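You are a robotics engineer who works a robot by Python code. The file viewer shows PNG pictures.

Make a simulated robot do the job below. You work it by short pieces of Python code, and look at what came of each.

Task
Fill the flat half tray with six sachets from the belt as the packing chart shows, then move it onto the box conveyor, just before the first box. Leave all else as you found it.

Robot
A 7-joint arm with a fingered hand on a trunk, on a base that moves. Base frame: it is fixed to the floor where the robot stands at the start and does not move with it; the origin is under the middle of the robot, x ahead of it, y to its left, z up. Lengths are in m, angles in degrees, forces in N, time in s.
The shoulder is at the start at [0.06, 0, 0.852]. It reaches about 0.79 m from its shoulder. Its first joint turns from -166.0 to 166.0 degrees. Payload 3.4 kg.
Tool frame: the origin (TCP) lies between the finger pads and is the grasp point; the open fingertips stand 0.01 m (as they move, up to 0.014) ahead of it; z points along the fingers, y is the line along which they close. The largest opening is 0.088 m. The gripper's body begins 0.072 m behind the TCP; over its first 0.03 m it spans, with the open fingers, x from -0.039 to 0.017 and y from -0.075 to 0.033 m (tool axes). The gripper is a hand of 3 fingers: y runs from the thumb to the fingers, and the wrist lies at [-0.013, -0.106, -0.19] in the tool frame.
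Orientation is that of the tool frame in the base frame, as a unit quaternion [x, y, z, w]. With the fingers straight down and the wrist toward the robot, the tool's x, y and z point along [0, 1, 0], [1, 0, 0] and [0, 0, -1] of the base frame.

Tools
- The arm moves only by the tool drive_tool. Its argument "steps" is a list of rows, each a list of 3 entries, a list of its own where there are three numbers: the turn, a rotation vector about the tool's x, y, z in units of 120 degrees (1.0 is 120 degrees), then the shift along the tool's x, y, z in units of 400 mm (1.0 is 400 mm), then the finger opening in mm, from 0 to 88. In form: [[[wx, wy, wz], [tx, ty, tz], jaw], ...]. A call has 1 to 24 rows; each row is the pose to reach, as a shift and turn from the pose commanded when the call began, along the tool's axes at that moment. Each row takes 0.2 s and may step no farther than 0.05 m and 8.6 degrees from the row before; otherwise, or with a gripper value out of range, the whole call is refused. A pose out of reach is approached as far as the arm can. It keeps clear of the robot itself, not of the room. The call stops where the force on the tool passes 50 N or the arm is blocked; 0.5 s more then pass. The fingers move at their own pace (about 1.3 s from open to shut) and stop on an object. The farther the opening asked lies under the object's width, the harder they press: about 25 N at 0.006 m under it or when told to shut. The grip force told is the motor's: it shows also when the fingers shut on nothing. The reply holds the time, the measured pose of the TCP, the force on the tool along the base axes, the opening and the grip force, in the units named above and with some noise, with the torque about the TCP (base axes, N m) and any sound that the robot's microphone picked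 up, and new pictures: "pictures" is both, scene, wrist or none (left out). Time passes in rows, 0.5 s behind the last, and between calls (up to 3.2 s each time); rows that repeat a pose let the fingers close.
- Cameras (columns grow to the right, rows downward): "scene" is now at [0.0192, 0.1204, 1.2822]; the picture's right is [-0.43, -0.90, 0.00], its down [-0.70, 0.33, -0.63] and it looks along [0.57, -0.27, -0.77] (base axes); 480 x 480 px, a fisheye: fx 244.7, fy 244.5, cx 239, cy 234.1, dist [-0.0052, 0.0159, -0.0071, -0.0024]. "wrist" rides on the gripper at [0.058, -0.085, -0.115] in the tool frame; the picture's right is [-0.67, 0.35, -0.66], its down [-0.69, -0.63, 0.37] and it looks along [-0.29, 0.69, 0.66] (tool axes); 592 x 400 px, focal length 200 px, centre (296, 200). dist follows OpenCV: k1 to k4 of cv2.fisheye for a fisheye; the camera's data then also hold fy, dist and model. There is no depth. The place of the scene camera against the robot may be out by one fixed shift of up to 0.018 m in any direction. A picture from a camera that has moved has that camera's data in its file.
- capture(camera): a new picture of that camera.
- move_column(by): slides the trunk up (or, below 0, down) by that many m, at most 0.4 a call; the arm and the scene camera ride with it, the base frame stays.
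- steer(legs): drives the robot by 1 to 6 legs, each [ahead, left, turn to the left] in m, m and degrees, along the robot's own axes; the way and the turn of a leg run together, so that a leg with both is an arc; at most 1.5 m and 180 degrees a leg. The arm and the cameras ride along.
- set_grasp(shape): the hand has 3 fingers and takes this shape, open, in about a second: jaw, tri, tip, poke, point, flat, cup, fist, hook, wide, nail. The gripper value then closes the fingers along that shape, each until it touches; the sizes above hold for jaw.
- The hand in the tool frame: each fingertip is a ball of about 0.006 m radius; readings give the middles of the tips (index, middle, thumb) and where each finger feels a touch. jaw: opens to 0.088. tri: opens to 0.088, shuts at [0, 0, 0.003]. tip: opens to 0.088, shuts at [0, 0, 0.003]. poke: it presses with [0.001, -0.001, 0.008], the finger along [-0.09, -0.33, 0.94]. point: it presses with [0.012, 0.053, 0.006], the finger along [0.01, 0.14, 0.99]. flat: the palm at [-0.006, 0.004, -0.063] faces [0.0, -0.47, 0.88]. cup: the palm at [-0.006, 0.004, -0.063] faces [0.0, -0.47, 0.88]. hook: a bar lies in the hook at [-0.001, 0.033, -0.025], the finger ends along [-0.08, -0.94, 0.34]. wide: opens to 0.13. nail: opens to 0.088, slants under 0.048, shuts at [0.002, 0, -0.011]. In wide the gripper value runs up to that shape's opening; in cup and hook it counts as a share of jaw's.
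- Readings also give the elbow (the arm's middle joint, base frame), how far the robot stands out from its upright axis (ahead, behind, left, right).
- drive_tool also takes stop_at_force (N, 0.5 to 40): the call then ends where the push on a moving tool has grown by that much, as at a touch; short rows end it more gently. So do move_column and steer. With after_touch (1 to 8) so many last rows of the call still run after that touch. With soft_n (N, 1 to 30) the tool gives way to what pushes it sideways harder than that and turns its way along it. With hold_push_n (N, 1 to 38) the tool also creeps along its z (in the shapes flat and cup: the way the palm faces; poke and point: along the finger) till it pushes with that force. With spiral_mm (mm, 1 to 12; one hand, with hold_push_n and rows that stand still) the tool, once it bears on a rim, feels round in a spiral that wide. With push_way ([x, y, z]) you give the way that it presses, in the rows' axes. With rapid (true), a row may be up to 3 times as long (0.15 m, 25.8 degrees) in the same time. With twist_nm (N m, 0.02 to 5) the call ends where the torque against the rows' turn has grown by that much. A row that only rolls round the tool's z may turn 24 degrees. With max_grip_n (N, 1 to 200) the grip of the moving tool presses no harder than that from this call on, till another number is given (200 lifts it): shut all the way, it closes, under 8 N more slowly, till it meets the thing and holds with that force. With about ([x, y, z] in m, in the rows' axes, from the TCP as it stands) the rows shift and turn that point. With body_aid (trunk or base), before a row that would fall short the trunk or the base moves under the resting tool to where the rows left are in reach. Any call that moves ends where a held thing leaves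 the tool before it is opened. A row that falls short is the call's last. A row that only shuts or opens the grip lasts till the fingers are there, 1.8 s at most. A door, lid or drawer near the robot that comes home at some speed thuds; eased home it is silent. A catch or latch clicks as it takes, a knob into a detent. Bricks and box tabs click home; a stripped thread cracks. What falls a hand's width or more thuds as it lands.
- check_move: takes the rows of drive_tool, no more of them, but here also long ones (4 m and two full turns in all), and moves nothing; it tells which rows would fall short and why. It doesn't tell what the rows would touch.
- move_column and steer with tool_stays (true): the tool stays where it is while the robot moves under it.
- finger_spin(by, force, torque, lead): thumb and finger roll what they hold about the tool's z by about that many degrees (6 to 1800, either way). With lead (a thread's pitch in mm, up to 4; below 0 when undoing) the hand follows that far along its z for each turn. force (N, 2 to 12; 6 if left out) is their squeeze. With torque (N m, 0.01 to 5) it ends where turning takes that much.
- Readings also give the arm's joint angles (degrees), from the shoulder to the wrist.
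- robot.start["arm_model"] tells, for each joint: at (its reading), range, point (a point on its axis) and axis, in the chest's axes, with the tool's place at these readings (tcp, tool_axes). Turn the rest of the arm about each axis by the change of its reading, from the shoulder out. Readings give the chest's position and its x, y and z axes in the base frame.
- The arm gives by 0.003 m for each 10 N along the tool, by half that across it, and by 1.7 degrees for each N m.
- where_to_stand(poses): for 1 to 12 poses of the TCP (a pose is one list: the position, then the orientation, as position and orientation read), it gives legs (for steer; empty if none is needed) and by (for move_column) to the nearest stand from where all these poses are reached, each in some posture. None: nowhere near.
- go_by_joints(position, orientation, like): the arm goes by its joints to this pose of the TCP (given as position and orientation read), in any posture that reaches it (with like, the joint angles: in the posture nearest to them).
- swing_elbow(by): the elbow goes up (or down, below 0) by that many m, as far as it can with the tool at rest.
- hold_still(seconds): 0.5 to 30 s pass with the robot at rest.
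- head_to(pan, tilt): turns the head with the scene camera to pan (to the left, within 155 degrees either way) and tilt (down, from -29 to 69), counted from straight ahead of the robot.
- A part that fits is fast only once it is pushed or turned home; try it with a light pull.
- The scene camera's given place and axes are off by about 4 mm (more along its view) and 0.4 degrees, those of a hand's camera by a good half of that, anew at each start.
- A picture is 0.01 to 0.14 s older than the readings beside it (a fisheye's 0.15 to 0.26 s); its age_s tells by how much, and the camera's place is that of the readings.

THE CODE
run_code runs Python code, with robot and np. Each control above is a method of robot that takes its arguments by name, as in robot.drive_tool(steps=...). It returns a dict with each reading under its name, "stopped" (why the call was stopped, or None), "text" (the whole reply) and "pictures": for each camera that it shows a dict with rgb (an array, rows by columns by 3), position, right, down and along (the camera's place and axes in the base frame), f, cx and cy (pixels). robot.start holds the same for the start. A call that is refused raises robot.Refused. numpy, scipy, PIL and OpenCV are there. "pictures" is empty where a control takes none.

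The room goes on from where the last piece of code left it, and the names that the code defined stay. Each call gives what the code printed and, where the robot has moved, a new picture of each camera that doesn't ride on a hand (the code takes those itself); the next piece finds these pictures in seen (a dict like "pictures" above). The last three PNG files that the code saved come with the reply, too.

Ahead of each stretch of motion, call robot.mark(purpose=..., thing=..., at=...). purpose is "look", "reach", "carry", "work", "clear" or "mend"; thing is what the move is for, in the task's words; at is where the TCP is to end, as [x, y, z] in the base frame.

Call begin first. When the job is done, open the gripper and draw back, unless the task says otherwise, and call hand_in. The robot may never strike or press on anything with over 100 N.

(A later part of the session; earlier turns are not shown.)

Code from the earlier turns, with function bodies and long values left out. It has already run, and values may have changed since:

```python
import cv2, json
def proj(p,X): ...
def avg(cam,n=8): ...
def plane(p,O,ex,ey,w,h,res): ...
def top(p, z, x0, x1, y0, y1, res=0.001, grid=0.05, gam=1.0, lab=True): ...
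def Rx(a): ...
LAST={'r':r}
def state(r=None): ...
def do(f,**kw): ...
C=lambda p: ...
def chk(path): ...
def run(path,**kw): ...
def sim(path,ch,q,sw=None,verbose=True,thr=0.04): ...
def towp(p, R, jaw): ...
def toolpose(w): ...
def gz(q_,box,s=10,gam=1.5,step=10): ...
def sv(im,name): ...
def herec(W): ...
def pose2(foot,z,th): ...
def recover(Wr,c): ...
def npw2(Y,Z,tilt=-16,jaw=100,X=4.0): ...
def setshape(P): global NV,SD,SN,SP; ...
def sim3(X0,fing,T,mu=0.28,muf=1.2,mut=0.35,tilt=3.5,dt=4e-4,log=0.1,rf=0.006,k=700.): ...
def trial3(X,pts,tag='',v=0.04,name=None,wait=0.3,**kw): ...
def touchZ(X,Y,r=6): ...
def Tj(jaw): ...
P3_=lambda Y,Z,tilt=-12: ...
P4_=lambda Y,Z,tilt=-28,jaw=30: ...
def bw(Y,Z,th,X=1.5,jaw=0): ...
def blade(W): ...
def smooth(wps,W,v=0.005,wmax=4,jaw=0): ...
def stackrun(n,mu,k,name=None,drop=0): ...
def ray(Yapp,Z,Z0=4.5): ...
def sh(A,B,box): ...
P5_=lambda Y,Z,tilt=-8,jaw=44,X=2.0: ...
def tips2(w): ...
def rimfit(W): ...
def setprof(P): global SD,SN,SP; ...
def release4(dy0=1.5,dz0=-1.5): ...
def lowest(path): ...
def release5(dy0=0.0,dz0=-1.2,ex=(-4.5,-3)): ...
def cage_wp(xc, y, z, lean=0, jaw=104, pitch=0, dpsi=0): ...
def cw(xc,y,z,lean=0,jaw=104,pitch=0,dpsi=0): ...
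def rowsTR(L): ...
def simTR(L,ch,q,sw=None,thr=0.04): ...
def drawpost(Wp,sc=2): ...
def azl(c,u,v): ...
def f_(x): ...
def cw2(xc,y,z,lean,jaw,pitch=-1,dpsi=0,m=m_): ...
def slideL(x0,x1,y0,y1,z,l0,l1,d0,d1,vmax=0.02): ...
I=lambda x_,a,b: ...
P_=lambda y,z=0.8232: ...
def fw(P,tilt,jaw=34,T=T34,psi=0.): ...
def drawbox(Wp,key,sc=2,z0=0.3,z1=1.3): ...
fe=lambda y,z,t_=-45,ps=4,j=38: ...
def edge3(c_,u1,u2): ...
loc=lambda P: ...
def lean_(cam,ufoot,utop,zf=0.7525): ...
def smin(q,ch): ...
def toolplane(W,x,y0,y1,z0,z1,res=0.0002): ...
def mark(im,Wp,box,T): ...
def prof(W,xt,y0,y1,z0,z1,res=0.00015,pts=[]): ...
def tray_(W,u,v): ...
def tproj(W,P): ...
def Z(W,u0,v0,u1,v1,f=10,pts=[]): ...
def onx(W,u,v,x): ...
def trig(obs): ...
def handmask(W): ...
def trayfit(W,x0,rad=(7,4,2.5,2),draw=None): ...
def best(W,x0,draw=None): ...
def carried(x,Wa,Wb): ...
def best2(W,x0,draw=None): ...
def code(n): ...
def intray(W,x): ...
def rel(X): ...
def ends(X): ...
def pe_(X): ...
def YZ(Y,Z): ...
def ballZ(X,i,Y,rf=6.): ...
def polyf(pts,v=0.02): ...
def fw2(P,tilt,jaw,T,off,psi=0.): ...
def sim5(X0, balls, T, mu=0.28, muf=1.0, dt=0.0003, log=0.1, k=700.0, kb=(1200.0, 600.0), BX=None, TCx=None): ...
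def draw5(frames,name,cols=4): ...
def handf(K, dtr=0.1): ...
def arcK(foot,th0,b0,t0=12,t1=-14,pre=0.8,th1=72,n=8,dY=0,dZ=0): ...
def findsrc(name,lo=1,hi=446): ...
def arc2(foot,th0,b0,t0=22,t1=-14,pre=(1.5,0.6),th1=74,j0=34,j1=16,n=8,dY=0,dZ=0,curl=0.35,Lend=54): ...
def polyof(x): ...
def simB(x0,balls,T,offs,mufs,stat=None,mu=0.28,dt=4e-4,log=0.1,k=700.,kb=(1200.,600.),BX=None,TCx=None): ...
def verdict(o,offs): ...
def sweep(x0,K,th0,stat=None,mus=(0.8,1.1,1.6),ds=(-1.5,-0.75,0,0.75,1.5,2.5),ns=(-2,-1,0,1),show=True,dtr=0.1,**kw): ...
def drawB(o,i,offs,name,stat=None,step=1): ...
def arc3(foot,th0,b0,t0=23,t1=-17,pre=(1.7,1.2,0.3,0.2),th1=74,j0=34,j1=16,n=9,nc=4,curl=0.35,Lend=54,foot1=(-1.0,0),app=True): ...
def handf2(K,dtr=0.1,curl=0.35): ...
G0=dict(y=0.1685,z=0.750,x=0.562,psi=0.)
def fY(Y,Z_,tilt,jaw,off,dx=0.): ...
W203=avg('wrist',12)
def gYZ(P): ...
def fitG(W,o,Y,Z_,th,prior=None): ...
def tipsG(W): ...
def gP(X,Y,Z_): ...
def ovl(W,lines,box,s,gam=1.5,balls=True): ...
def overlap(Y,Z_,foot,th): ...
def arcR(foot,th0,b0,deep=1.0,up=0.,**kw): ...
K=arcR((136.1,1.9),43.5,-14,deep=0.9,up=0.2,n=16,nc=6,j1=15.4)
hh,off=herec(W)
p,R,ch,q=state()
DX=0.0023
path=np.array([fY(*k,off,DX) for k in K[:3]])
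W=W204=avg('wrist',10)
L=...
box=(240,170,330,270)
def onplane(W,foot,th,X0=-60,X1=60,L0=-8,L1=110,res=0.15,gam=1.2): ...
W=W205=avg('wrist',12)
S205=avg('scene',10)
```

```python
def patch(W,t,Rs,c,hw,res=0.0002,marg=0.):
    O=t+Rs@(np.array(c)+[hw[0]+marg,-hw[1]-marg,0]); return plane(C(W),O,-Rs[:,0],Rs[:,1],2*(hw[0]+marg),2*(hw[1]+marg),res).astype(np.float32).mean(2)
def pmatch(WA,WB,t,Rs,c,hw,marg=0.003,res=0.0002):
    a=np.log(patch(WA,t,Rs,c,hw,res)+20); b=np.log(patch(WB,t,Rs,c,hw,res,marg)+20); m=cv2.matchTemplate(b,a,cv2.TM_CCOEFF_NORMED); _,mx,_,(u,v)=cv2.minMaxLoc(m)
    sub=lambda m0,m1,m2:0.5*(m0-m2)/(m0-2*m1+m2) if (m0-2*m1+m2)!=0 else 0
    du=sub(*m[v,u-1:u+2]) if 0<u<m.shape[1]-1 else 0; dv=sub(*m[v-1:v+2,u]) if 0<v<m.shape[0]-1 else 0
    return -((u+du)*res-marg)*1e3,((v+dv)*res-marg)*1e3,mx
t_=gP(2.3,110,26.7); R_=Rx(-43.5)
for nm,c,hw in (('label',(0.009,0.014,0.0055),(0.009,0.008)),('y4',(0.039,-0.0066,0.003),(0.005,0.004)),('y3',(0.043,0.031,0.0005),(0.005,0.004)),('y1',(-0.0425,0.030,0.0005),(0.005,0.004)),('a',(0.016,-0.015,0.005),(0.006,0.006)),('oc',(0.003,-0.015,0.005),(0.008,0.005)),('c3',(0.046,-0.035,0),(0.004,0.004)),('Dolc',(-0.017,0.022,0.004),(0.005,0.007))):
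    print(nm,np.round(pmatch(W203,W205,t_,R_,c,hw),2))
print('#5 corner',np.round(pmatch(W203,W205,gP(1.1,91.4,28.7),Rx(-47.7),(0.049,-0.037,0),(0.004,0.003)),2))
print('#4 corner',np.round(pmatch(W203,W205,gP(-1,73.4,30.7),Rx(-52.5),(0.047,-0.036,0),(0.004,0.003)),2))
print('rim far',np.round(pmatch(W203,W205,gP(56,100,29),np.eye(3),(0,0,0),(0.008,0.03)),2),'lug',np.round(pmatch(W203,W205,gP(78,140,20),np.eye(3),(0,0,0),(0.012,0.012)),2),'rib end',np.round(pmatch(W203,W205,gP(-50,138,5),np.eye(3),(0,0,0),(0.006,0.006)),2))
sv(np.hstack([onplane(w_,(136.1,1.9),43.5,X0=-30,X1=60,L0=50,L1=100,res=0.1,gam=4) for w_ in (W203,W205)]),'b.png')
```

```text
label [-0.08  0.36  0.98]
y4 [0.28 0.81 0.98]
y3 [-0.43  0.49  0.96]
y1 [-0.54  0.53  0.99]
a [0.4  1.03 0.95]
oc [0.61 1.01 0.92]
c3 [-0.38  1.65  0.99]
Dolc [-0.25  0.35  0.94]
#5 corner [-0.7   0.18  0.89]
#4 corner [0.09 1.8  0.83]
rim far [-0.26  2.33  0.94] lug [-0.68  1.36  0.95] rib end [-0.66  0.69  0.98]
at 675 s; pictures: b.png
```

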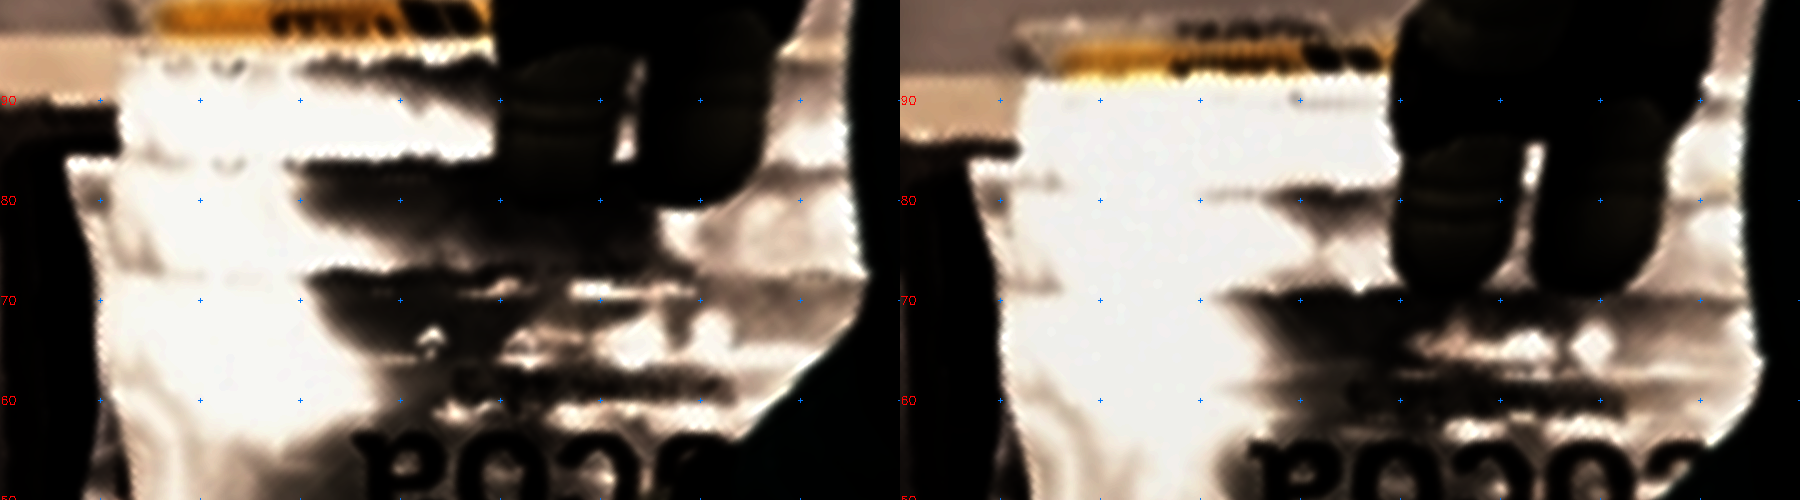

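```python
r=do(robot.hold_still,seconds=1.5); print(r['text'][:700])
W=W206=avg('wrist',10); tipsG(W)
for nm,c,hw in (('label',(0.009,0.014,0.0055),(0.009,0.008)),('a',(0.016,-0.015,0.005),(0.006,0.006)),('c3',(0.046,-0.035,0),(0.004,0.004))):
    print(nm,np.round(pmatch(W205,W206,t_,R_,c,hw),2))
```

```text
t 676.3 pos [0.5636, 0.2719, 0.7984] q [0.98, -0.001, -0.001, 0.198] F [0.0, -0.7, 0.4] w 0.034 gf 0.1 stopped None
   joints [-63.3, 63.5, -40.8, 58.5, -13.3, 101.2, 121.3] elbow [0.2918, 0.2895, 1.0143] chest [0.1015, 0.081, 0.921] base [0.1033, 0.0778, -0.4]
   >> mean force: [-0.11, -0.1, 0.16]
time_s: 676.3
position: [0.5636, 0.2719, 0.7984]
orientation: [0.98, -0.001, -0.001, 0.198]
ft_force: [0.0, -0.7, 0.4]
mean force: [-0.11, -0.1, 0.16]
ft_torque: [-0.01, 0.01, -0.01]
gripper_width: 0.034
grasp_force: 0.1
shape: wide
fingertips: [[0.0055, 0.0229, 0.0022], [-0.0085, 0.0232, 0.0036], [-0.0002, -0.023, 0.0014]]
joint angles: [-63.3, 63.5, -40.8, 58.5, -13.3, 101.2, 121.3]
elbow: [0.2918, 0.2895, 1.0143]
trunk travel left (down, up): [-0.395, 0.195]
robot x, y, heading: [0.1033, 0.0778, -0.4]
stands out: [0.538, 0.265, 0.419, 0.275]
chest position: [0.1015, 0.081, 0.921]
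chest axes: [[1.0, -0.003, 0.0002], [0.003, 1.0, -0.0013], [-0.0002, 0.0013, 1.0]]
head pan, tilt: [19.9, 49.9
tips [[7.0, 84.0, 56.9], [-7.0, 83.2, 55.8], [1.3, 126.7, 39.9]]
label [0.03 0.02 0.99]
a [0.04 0.06 0.99]
c3 [ 0.03 -0.02  1.  ]
at 676 s; pictures: scene
```

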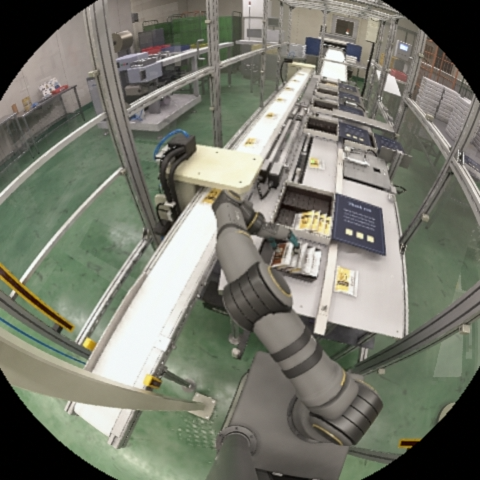

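```python
def overlapf(Y,Z_,foot,th):
    x=pose2(foot[0]-87.5,foot[1]-2,th); P,_=polyof(np.array(x)); E=np.roll(P,-1,0)-P; fp=YZ(Y,Z_); t_=np.clip(((fp-P)*E).sum(-1)/(E*E).sum(-1),0,1)
    return 6-1e3*np.linalg.norm(P+t_[:,None]*E-fp,axis=1).min()
from scipy.optimize import fsolve
def nook(f6,t6,f5,t5,ov6,ov5,x0): return fsolve(lambda x:[overlapf(*x,f6,t6)-ov6,overlapf(*x,f5,t5)-ov5],x0)
for ov6,ov5 in ((-2,1.0),(0,1),(1.5,1)): print(ov6,ov5,nook((136.1,1.9),43.5,(115.7,1.9),47.7,ov6,ov5,[78,56]).round(1))
W=W206; T=tipsG(W); b0=T[:2,1:].mean(0); p,R,ch,q=state(); h=np.array(towp(p,R,34),float)
def relm(h,dY,dZ,dX=0,dt=0,jaw=None):
    w=np.array(h,float); w[:3]+=np.array([dX,dY,dZ])*1e-3; w[4]+=dt
    if jaw is not None: w[5]=jaw
    return w
tg=nook((136.1,1.9),43.5,(115.7,1.9),47.7,-2,1.0,[78,56]); d=tg-b0; print(b0,d)
r=run([relm(h,-2.5,1.6),relm(h,d[0]+0.5,d[1]+1.0),relm(h,*d)]); W=W207=avg('wrist',10); tipsG(W)
for nm,c,hw in (('label',(0.009,0.014,0.0055),(0.009,0.008)),('y4',(0.039,-0.0066,0.003),(0.005,0.004)),('y1',(-0.0425,0.030,0.0005),(0.005,0.004)),('a',(0.016,-0.015,0.005),(0.006,0.006)),('c3',(0.046,-0.035,0),(0.004,0.004))):
    print(nm,np.round(pmatch(W203,W207,t_,R_,c,hw),2))
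sv(np.hstack([onplane(w_,(136.1,1.9),43.5,X0=-30,X1=60,L0=50,L1=100,res=0.1,gam=g_) for w_,g_ in ((W207,4),(W207,1))]),'b.png')
```

```text
-2 1.0 [77.4 56.3]
0 1 [79.1 55.1]
1.5 1 [80.3 54.2]
tips [[7.0, 84.0, 56.9], [-7.0, 83.2, 55.8], [1.3, 126.7, 39.9]]
[83.6  56.35] [-6.1595 -0.0494]
t 677.2 pos [0.5624, 0.2652, 0.7991] q [0.98, -0.001, -0.001, 0.198] F [-0.4, -0.1, 0.1] w 0.034 gf 0.0 stopped None
   joints [-63.7, 62.4, -41.1, 60.9, -13.6, 99.8, 121.3] elbow [0.29, 0.2869, 1.0195] chest [0.1015, 0.081, 0.9209] base [0.1033, 0.0778, -0.4]
   >> joints allow a turn about the tool's z of: [20.0, -250.0]
tips [[7.4, 77.4, 57.0], [-6.6, 76.6, 55.9], [1.7, 120.0, 39.9]]
label [0.92 0.22 0.98]
y4 [1.16 0.71 0.98]
y1 [0.57 0.38 0.99]
a [1.4  0.89 0.95]
c3 [ 0.64 -0.96  0.99]
at 677 s; pictures: scene, b.png
```

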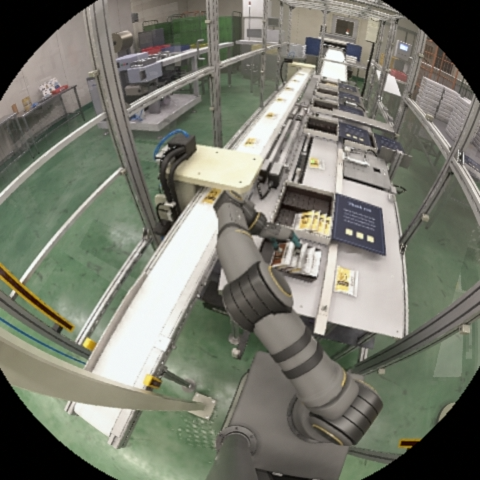

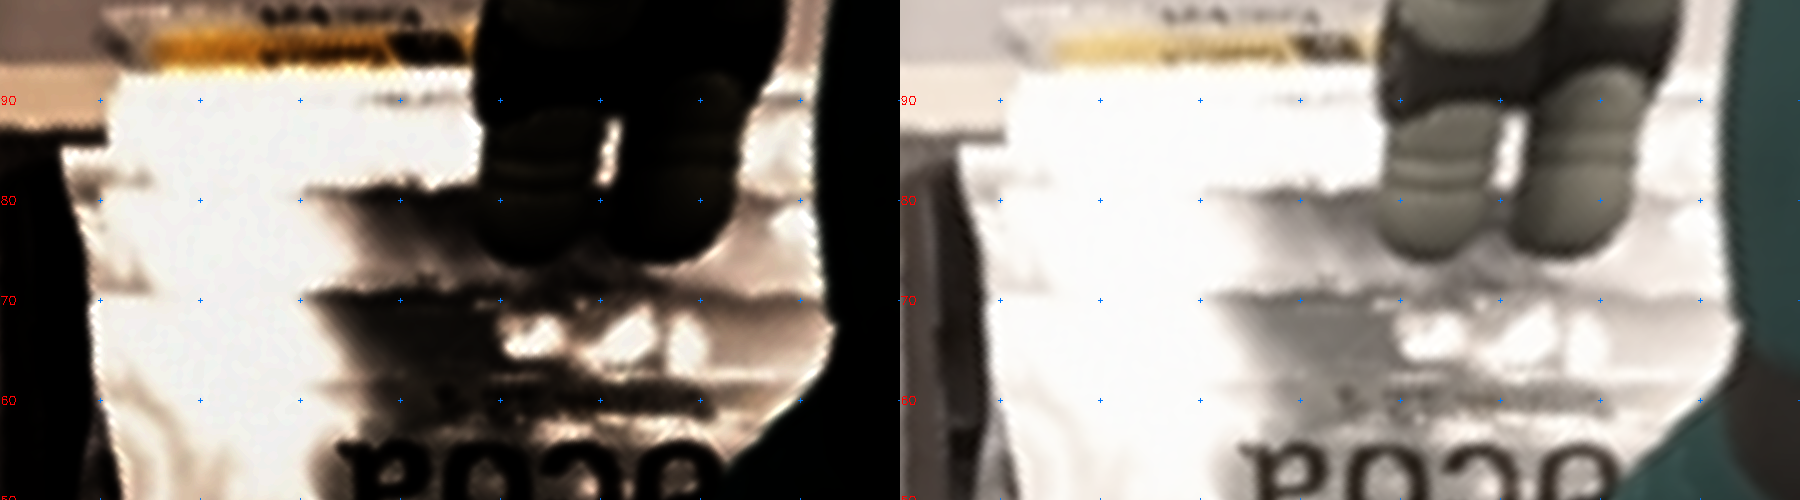

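```python
f6,t6a,f5,t5a=(136.1,1.9),41.1,(115.7,1.9),45.4
for ov6,ov5 in ((-2,0.),(-1.5,0.8),(0,0.8),(1.5,0.8)): print(ov6,ov5,nook(f6,t6a,f5,t5a,ov6,ov5,[76,54]).round(1))
W=W207; T=tipsG(W); b0=T[:2,1:].mean(0); p,R,ch,q=state(); h=np.array(towp(p,R,34),float)
tg=nook(f6,t6a,f5,t5a,-1.2,0.8,[76,54]); d=tg-b0; print(b0,d)
r=run([relm(h,*d)]); W=W208=avg('wrist',10); tipsG(W)
def track(WA,WB):
    out=[]
    for nm,c,hw in (('label',(0.009,0.014,0.0055),(0.009,0.008)),('y4',(0.039,-0.0066,0.003),(0.005,0.004)),('y1',(-0.0425,0.030,0.0005),(0.005,0.004)),('a',(0.016,-0.015,0.005),(0.006,0.006)),('e6',(0.020,-0.035,0),(0.007,0.003))):
        out.append((nm,np.round(pmatch(WA,WB,t_,R_,c,hw),2).tolist()))
    print(out)
track(W207,W208)
sv(np.hstack([onplane(w_,(136.1,1.9),43.5,X0=-30,X1=60,L0=50,L1=100,res=0.1,gam=g_) for w_,g_ in ((W208,4),(W208,1))]),'b.png')
```

```text
-2 0.0 [76.5 55.2]
-1.5 0.8 [76.4 54.3]
0 0.8 [77.6 53.4]
1.5 0.8 [78.8 52.5]
tips [[7.4, 77.4, 57.0], [-6.6, 76.6, 55.9], [1.7, 120.0, 39.9]]
[77.   56.45] [-0.4041 -2.2817]
t 677.8 pos [0.5627, 0.2661, 0.797] q [0.98, -0.001, -0.001, 0.198] F [0.0, 1.0, 0.0] w 0.034 gf 0.0 stopped None
   joints [-63.6, 62.6, -41.0, 60.9, -13.5, 99.6, 121.5] elbow [0.2896, 0.2874, 1.0176] chest [0.1015, 0.081, 0.9209] base [0.1033, 0.0778, -0.4]
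   >> joints allow a turn about the tool's z of: [20.0, -250.0]
tips [[6.7, 76.0, 54.0], [-7.3, 75.2, 52.8], [1.0, 118.6, 36.9]]
[('label', [-0.31, -0.21, 0.99]), ('y4', [-0.43, 0.16, 1.0]), ('y1', [0.07, -0.31, 0.98]), ('a', [-0.21, 0.35, 0.97]), ('e6', [-0.27, 0.96, 0.98])]
at 678 s; pictures: scene, b.png
```

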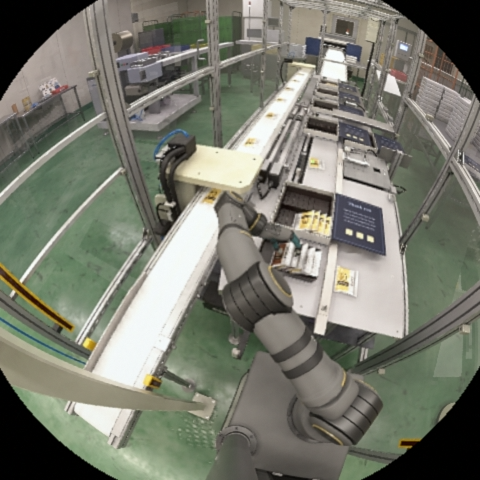

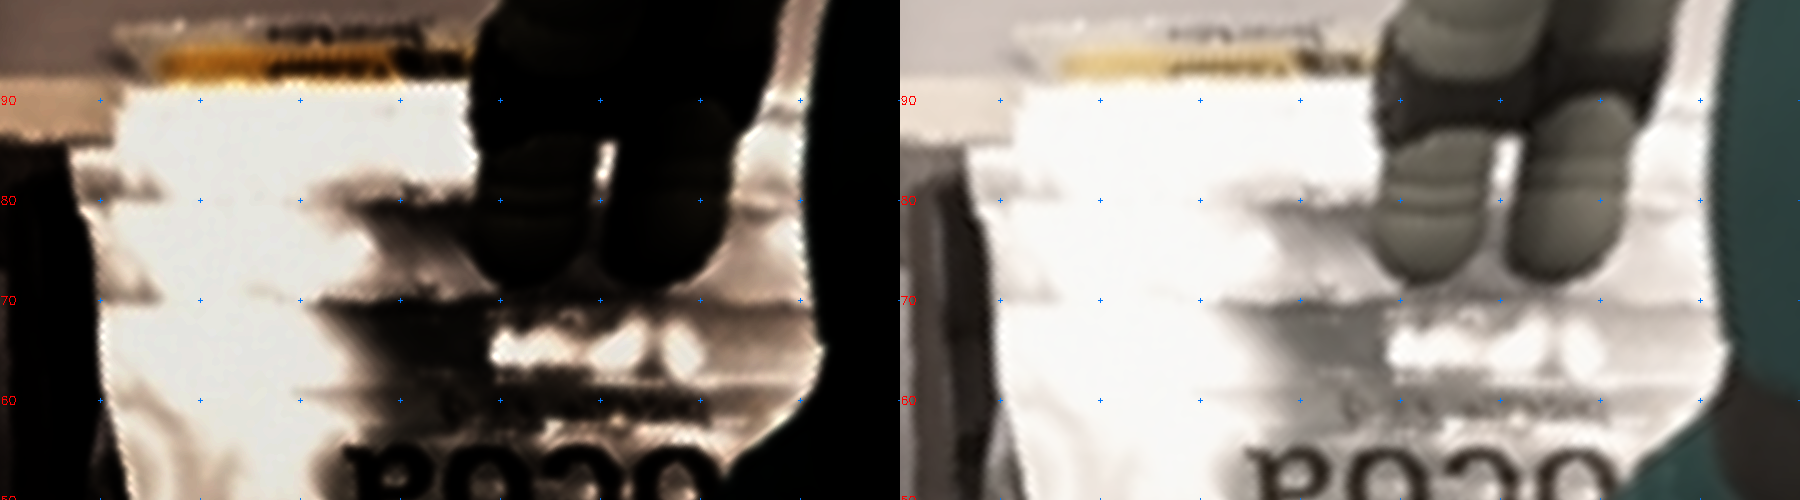

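```python
S208=avg('scene',16)
sv(np.vstack([cv2.resize(s_['rgb'][235:290,260:335],None,fx=14,fy=14,interpolation=cv2.INTER_CUBIC) for s_ in (S205,S208)]),'s.png')
sv(np.hstack([gz(w_,(225,150,290,215),9,1.0) for w_ in (W203,W207,W208)]),'a.png')
```

```text
at 678 s; pictures: s.png, a.png
```

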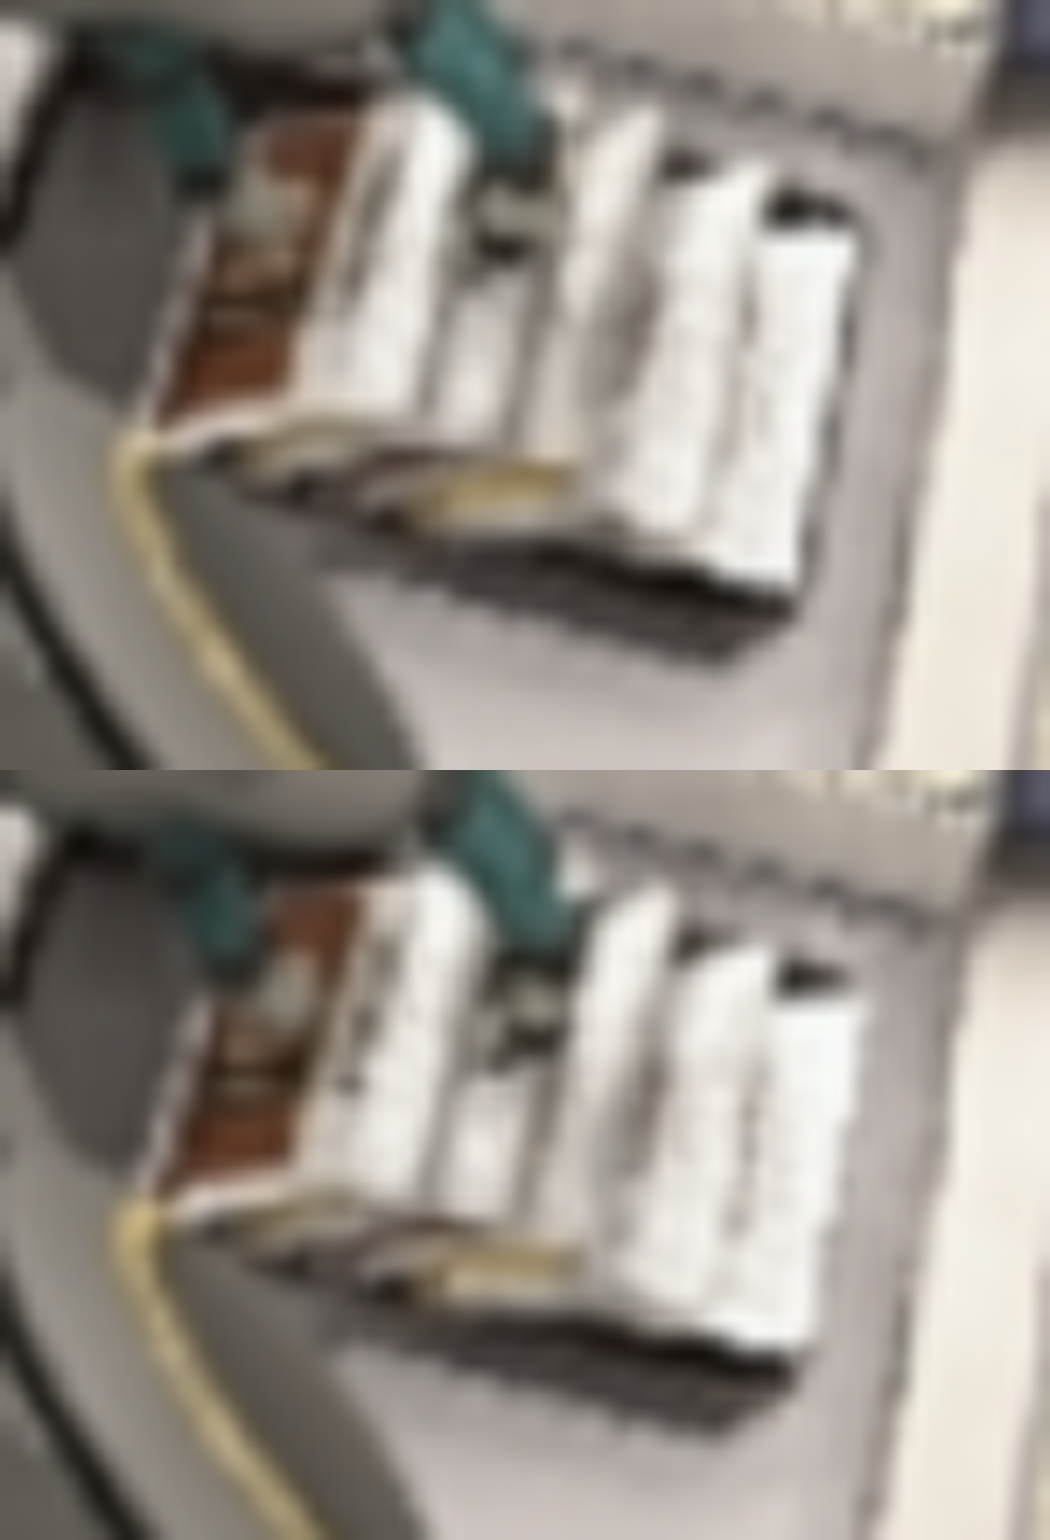

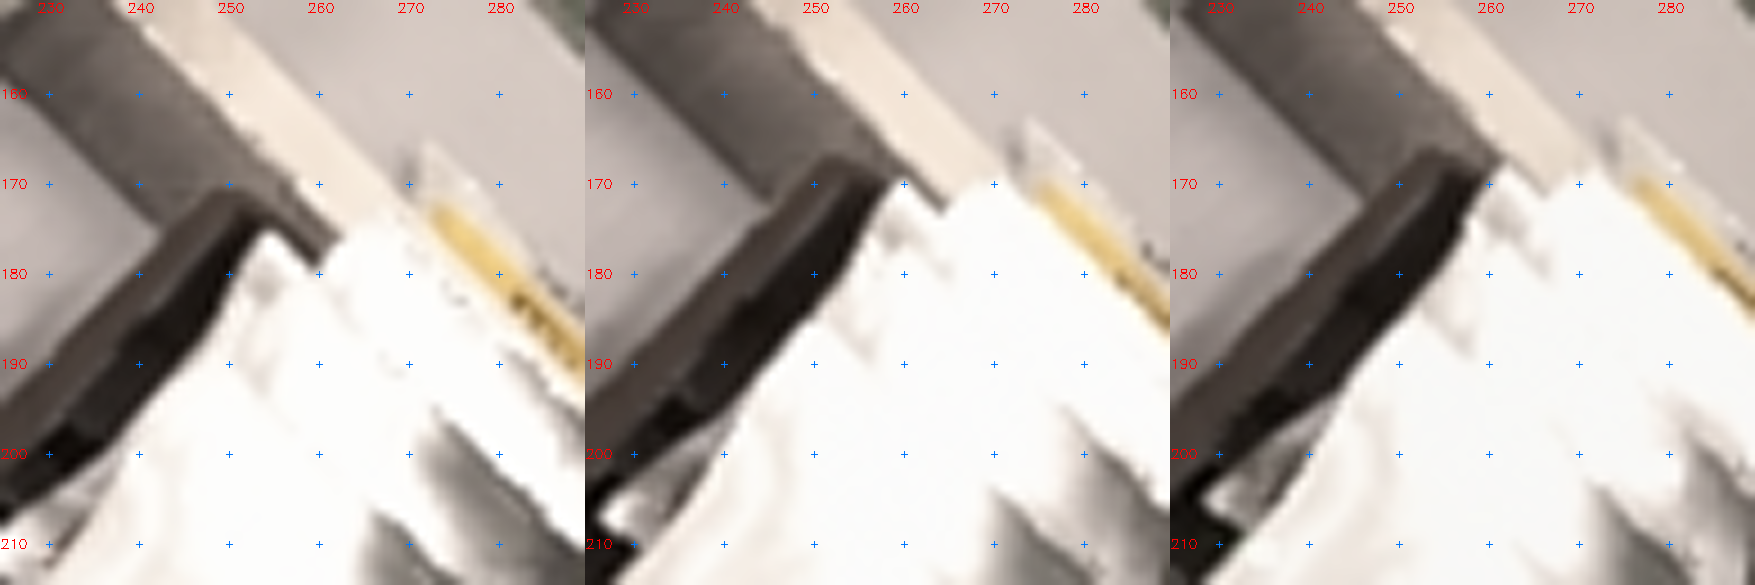

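```python
p,R,ch,q=state(); h=np.array(towp(p,R,34),float)
r=run([relm(h,3.0*np.cos(np.radians(36)),-3.0*np.sin(np.radians(36)))]); W=W209=avg('wrist',10); tipsG(W)
track(W208,W209)
print('rib end',np.round(pmatch(W208,W209,gP(-50,138,5),Rx(-43.5),(0,0,0),(0.006,0.006)),2),'rib far',np.round(pmatch(W208,W209,gP(54,138,5),Rx(-43.5),(0,0.004,0),(0.004,0.004)),2))
sv(np.hstack([onplane(w_,(136.1,1.9),43.5,X0=-30,X1=60,L0=50,L1=100,res=0.1,gam=g_) for w_,g_ in ((W209,4),(W209,1))]),'b.png')
```

```text
t 678.6 pos [0.5633, 0.2679, 0.7942] q [0.98, -0.001, -0.001, 0.198] F [-0.1, -0.1, -0.2] w 0.034 gf 0.1 stopped None
   joints [-63.4, 63.3, -40.8, 59.9, -13.3, 100.0, 121.6] elbow [0.2915, 0.2864, 1.0158] chest [0.1015, 0.081, 0.921] base [0.1033, 0.0778, -0.4]
   >> joints allow a turn about the tool's z of: [20.0, -250.0]
tips [[8.4, 78.8, 53.1], [-5.6, 78.0, 51.9], [2.7, 121.4, 36.0]]
[('label', [1.0, -0.07, 0.98]), ('y4', [1.45, 0.04, 1.0]), ('y1', [0.07, 0.13, 0.96]), ('a', [1.39, 0.21, 0.96]), ('e6', [0.49, 0.68, 0.91])]
rib end [ 0.53 -1.01  0.96] rib far [ 1.13 -0.73  0.94]
at 680 s; pictures: scene, b.png
```

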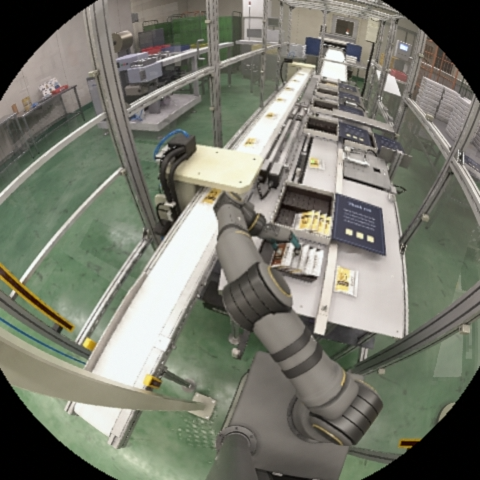

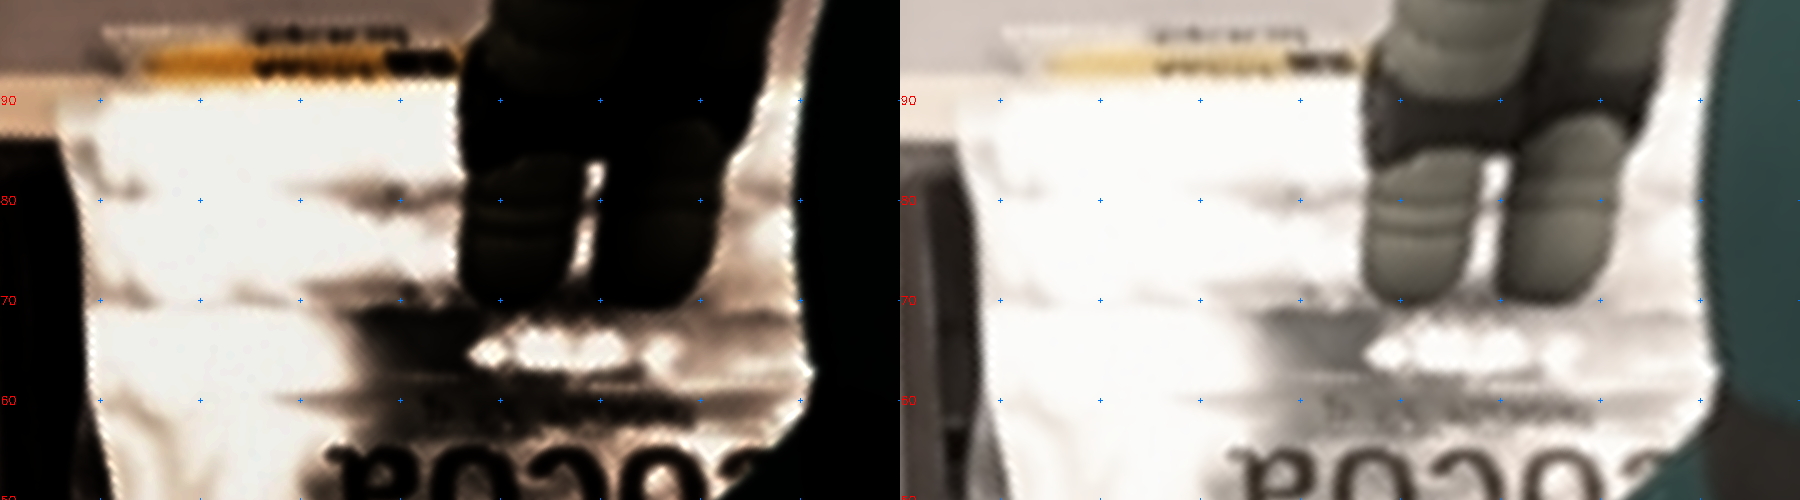

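```python
x6=np.array(pose2(136.6-87.5,0.4,38.5)); 
for pre in ((1.7,1.2,0.3,0.2),(1.7,1.6,1.2,0.7)):
    K=arc3((136.6,2.4),38.5,-14,pre=pre,n=10,nc=4); print(pre)
    # support: a lens placed so that it just carries the sachet
    x5=np.array(pose2(116.1-87.5,0.3,43.2))
    o,G,offs,v=sweep(x6,K,38.5,x5,mus=(0.45,0.65,1.0),ns=(-1,0,1),ds=(-0.75,0,0.75,1.5,2.5))
print(pe_(o[0][1][:1]))
```

```text
(1.7, 1.2, 0.3, 0.2)
cols: deeper along the sachet (-0.75, 0, 0.75, 1.5, 2.5)
mu 0.45 up -1   ok/0.5   ok/0.9   ok/1.4   ok/2.0   ok/2.3
mu 0.45 up +0 miss/0.5   ok/0.9   ok/1.4   ok/2.0   ok/2.3
mu 0.45 up +1 miss/0.5   ok/0.9   ok/1.3   ok/1.9 miss/2.3
mu 0.65 up -1   ok/0.5   ok/0.9   ok/1.4   ok/2.0   ok/2.3
mu 0.65 up +0 miss/0.5   ok/0.9   ok/1.4   ok/2.0   ok/2.3
mu 0.65 up +1 miss/0.5   ok/0.9   ok/1.3   ok/1.9   ok/2.4
mu 1.0 up -1   ok/0.5   ok/0.9   ok/1.4   ok/2.0   ok/2.3
mu 1.0 up +0 miss/0.5   ok/0.9   ok/1.4   ok/2.0   ok/2.4
mu 1.0 up +1 miss/0.5   ok/0.9   ok/1.3   ok/1.9   ok/2.4
(1.7, 1.6, 1.2, 0.7)
cols: deeper along the sachet (-0.75, 0, 0.75, 1.5, 2.5)
mu 0.45 up -1   ok/0.5   ok/0.9   ok/1.4   ok/2.0   ok/2.3
mu 0.45 up +0   ok/0.5   ok/0.9   ok/1.4   ok/2.0   ok/2.3
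mu 0.45 up +1   ok/0.5   ok/0.9   ok/1.3   ok/1.9 miss/2.3
mu 0.65 up -1   ok/0.5   ok/0.9   ok/1.4   ok/2.0   ok/2.3
mu 0.65 up +0   ok/0.5   ok/0.9   ok/1.4   ok/2.0   ok/2.3
mu 0.65 up +1   ok/0.5   ok/0.9   ok/1.3   ok/1.9   ok/2.4
mu 1.0 up -1   ok/0.5   ok/0.9   ok/1.4   ok/2.0   ok/2.3
mu 1.0 up +0   ok/0.5   ok/0.9   ok/1.4   ok/2.0   ok/2.4
mu 1.0 up +1   ok/0.5   ok/0.9   ok/1.3   ok/1.9   ok/2.4
[((136.6, 2.4), (81.1, 48.3))]
at 680 s; pictures: none, as the robot has not moved
```

```python
def liftpath(th0,deep=0.6,t0=23,t1=-17,th1=74,j0=34,j1=15.4,n=16,nc=6,pre=(1.7,1.6,1.1,0.6),b0=-14,Lend=54,dx=0.,foot1=(-1.0,0)):
    K=arc3((0,0),th0,b0,t0=t0,t1=t1,pre=pre,th1=th1,j0=j0,j1=j1,n=n,nc=nc,Lend=Lend,foot1=foot1); p,R,ch,q=state()
    z=np.zeros(3); base=fY(*K[2],z); a=np.radians(th0); K=K[3:].copy(); K[:,:2]+=deep*np.array([np.cos(a),-np.sin(a)])
    path=np.array([fY(*k,p-base[:3]) for k in K]); path[:,0]+=dx*np.linspace(0,1,len(path))**2; return path
path=liftpath(38.5); print(len(path),path[[0,1,7,15,-1]].round(4)); p,R,ch,q=state(); print(p); sim(path,ch,q,thr=0.02); t_=chk(path)['text']; assert 'every row' in t_
r=run(path); W=W210=avg('wrist',8); tipsG(W)
sv(gz(W,(170,150,370,340),6,1.2),'a.png'); t_=gP(2.3,110,26.7)
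```

```text
21 [[  0.5633   0.2702   0.7968 -90.      20.5     34.       0.    ]
 [  0.5633   0.2721   0.7998 -90.      18.      34.       0.    ]
 [  0.5633   0.2837   0.8158 -90.       3.      34.       0.    ]
 [  0.5635   0.2907   0.8281 -90.     -17.      15.4      0.    ]
 [  0.5635   0.291    0.8075 -90.     -17.      15.4      0.    ]]
[0.5633 0.2679 0.7942]
 rows 21 bad 0 qend [-59.  38. -36.  82.   4.  75. 116.] qmin [-64.  36. -41.  60. -13.  75. 115.] qmax [-59.  63. -36.  82.   4. 100. 122.] maxstep [1. 2. 0. 2. 1. 2. 1.] elbow [0.27 0.23 1.11]
  near: {'tray': (0.001, 'thumb'), 'stack': (-0.006, 'tip')}
check: every row is in reach
fingertips at the last pose, as now bent (base frame): [[0.568, 0.27, 0.799], [0.554, 0.27, 0.799], [0.563, 0.314, 0.813]]
t 685.5 pos [0.5629, 0.2916, 0.8062] q [0.989, 0.002, 0.0, -0.146] F [-0.2, -0.9, 0.5] w 0.0137 gf 0.1 stopped None
   joints [-58.7, 37.8, -35.9, 82.2, 3.2, 75.2, 115.6] elbow [0.2721, 0.2248, 1.109] chest [0.1015, 0.0809, 0.921] base [0.1033, 0.0778, -0.4]
   >> joints allow a turn about the tool's z of: [80.0, -90.0]
tips [[7.8, 113.0, 51.0], [-7.2, 112.9, 52.7], [1.6, 138.5, 60.3]]
at 685 s; pictures: scene, a.png
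```

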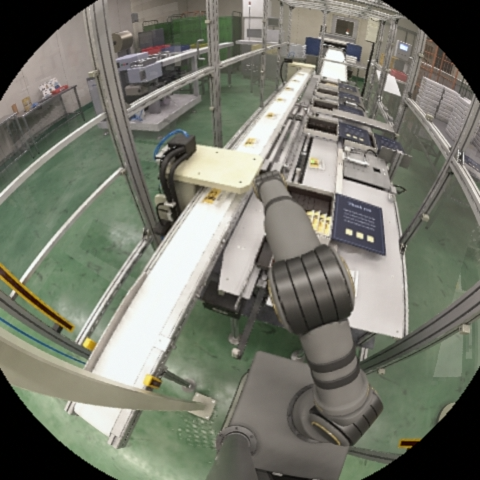

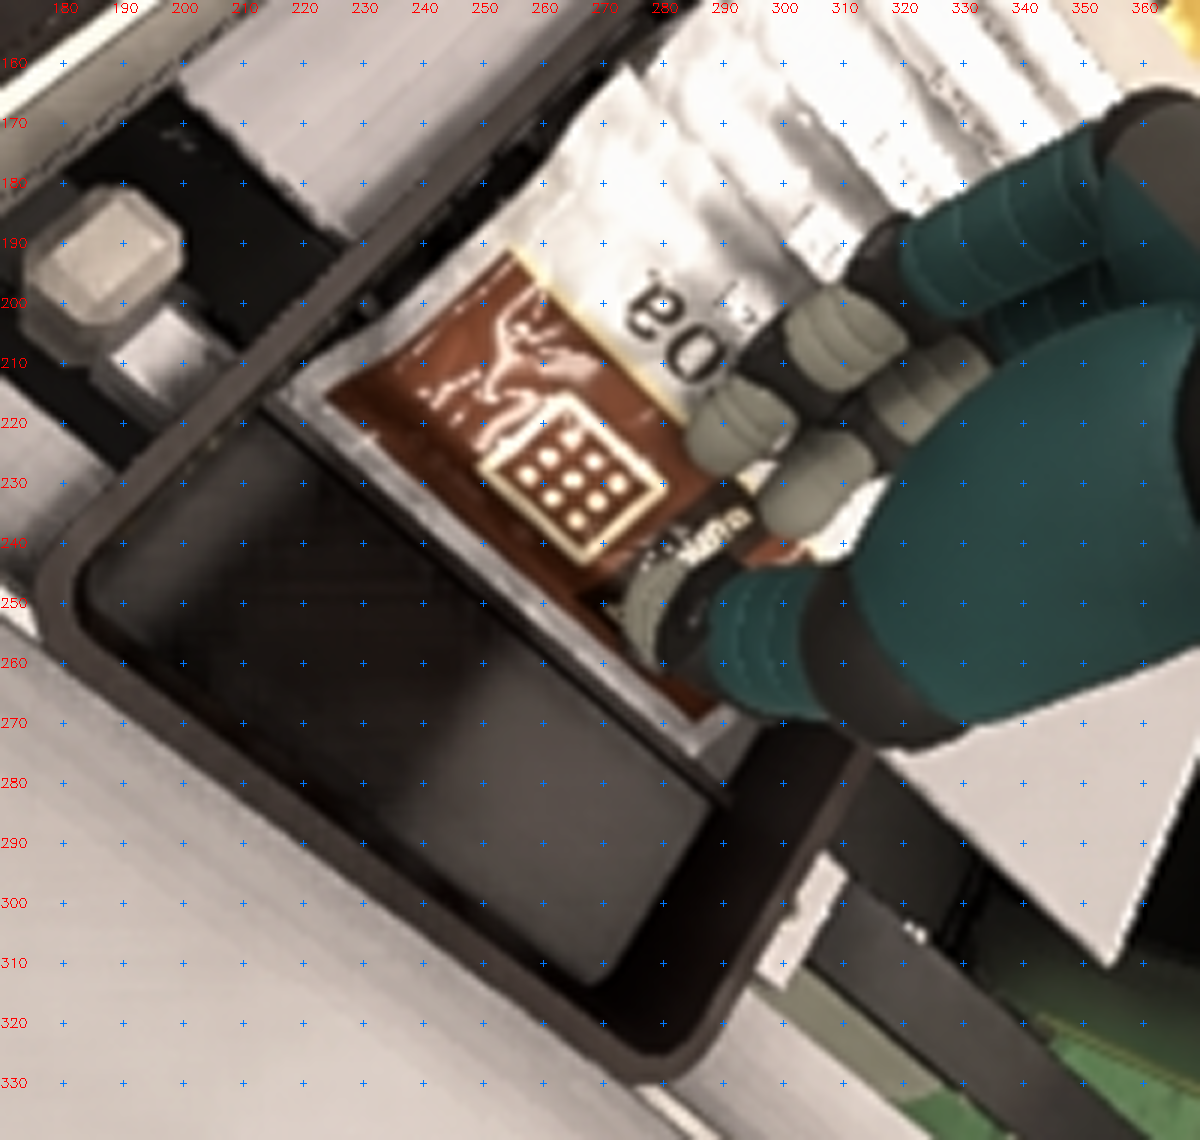

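```python
W=W210=avg('wrist',14)
sv(gz(W,(200,90,380,290),6,1.6),'a.png'); sv(cv2.resize(W['rgb'],None,fx=2,fy=2,interpolation=cv2.INTER_CUBIC),'b.png')
print(LAST['r']['fingertips'])
```

```text
[[0.0057, 0.0135, 0.0039], [-0.0093, 0.013, 0.0022], [-0.0003, -0.0136, 0.0023]]
at 685 s; pictures: a.png, b.png
```

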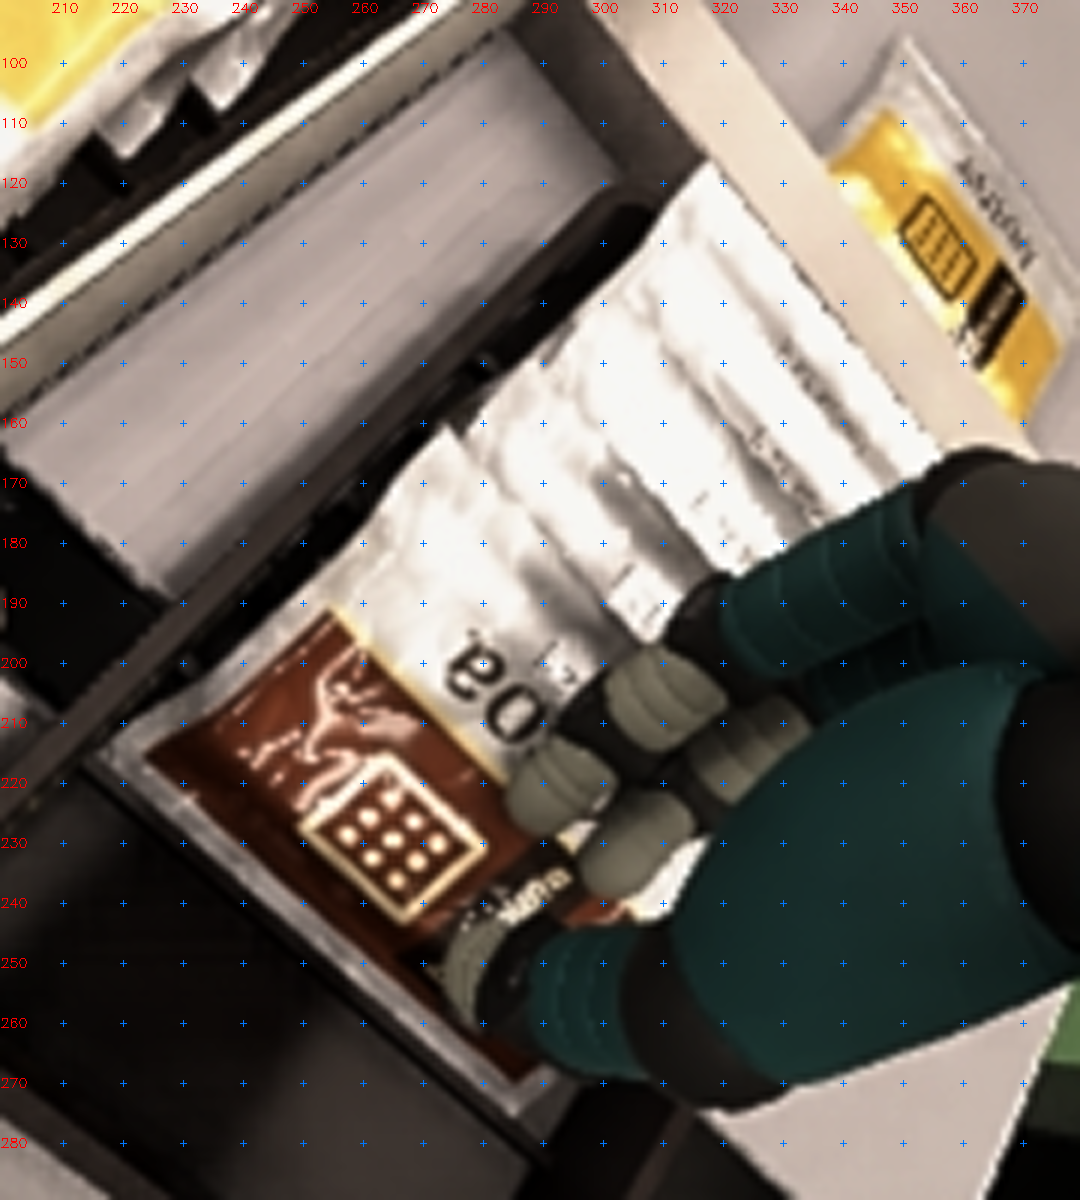

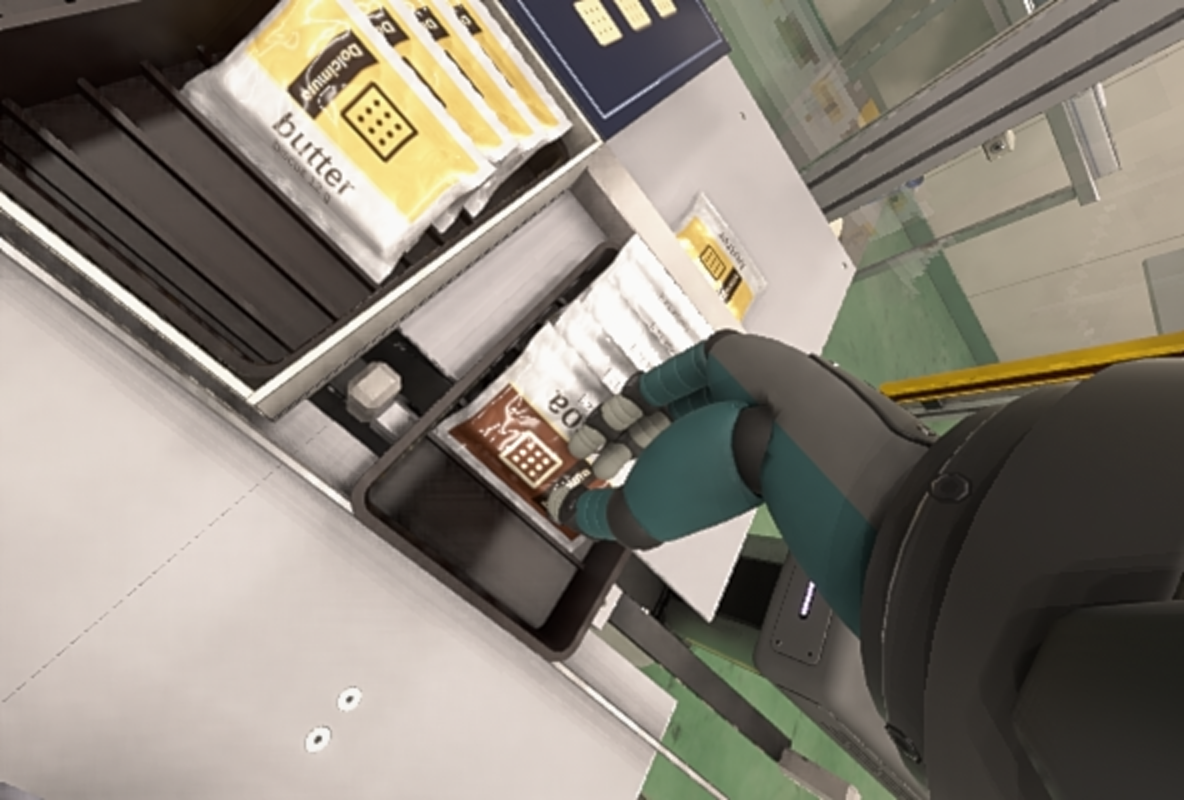

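```python
c=C(W210); cam=gYZ(c['position']); print(cam)
xt=best2(W210,[0.5607,0.344,0.7774,-0.4,0.1,-0.5],draw='t.png'); print(gYZ(xt[:3]))
def rayYZ(c,uv):
    d=ray(c,*uv); return gYZ(c['position']),d/np.hypot(d[1],d[2])
for nm,uv in (('#2',(317.3,116.3)),('#2b',(345,152.5)),('#3',(311,128)),('#4',(301,139)),('#5',(287.5,151)),('#6',(273.6,160.5)),('rim in',(307,125)),('rim out',(307.5,121.5))):
    o_,d=rayYZ(c,uv); print(nm,[ (z,(o_+d*(z-o_[2])/d[2])[:2].round(1).tolist()) for z in (28,35,42,50,56)])
o={'l2':(263.2,215.0),'l3':(280.8,231.0),'l4':(266.6,244.0),'l1':(248.6,227.2),'y4':(254.8,191.2),'y3':(223.4,215.4),'y1':(285.8,270.0),'c2':(215.5,211.8),'c1':(285.4,275.6),'c3':(273.6,160.5)}
fitG(W210,o,110,27,43)
sv(top(c,0.785,0.49,0.64,0.13,0.36,0.00016,0.01,1.8),'b.png')
```

```text
[ 62.4 176.5 196.5]
rim pt [0.5578 0.3469 0.7701] yaw,pitch,roll [ 0.1 -2.4  1.2] n 225 med 0.22 | bottom +y end [0.5572 0.3457 0.7421] -y end [0.5575 0.1698 0.7496]
[ -2.9 179.9  20.1]
#2 [(28, [48.9, -17.8]), (35, [49.4, -9.8]), (42, [50.0, -1.7]), (50, [50.7, 7.5]), (56, [51.1, 14.5])]
#2b [(28, [-6.5, -16.8]), (35, [-3.7, -8.7]), (42, [-0.8, -0.7]), (50, [2.5, 8.5]), (56, [4.9, 15.4])]
#3 [(28, [44.9, 2.2]), (35, [45.6, 9.4]), (42, [46.3, 16.7]), (50, [47.2, 25.0]), (56, [47.8, 31.2])]
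#4 [(28, [44.6, 24.3]), (35, [45.4, 30.6]), (42, [46.1, 36.9]), (50, [46.9, 44.2]), (56, [47.6, 49.6])]
#5 [(28, [46.3, 48.7]), (35, [46.9, 54.0]), (42, [47.6, 59.3]), (50, [48.4, 65.4]), (56, [48.9, 70.0])]
#6 [(28, [49.7, 69.0]), (35, [50.2, 73.4]), (42, [50.7, 77.9]), (50, [51.3, 83.0]), (56, [51.8, 86.8])]
rim in [(28, [50.4, 4.1]), (35, [50.9, 11.3]), (42, [51.4, 18.4]), (50, [52.0, 26.6]), (56, [52.4, 32.7])]
rim out [(28, [52.7, 0.0]), (35, [53.1, 7.4]), (42, [53.5, 14.7]), (50, [54.0, 23.1]), (56, [54.3, 29.4])]
res [ 0.1  0.4 -0.6  0.4 -1.  -0.9  0.5  0.5  0.4 -0.8 -0.5 -2.   0.4  0.4  0.3  2.   0.1 -0.4 -0.1  0.1]
centre [  5.1 111.5  29. ] rot [-41.4  -0.4  -0.9] foot [  5.6 138.5   5.2] top [ 4.5 84.5 52.8]
at 685 s; pictures: t.png, b.png
```

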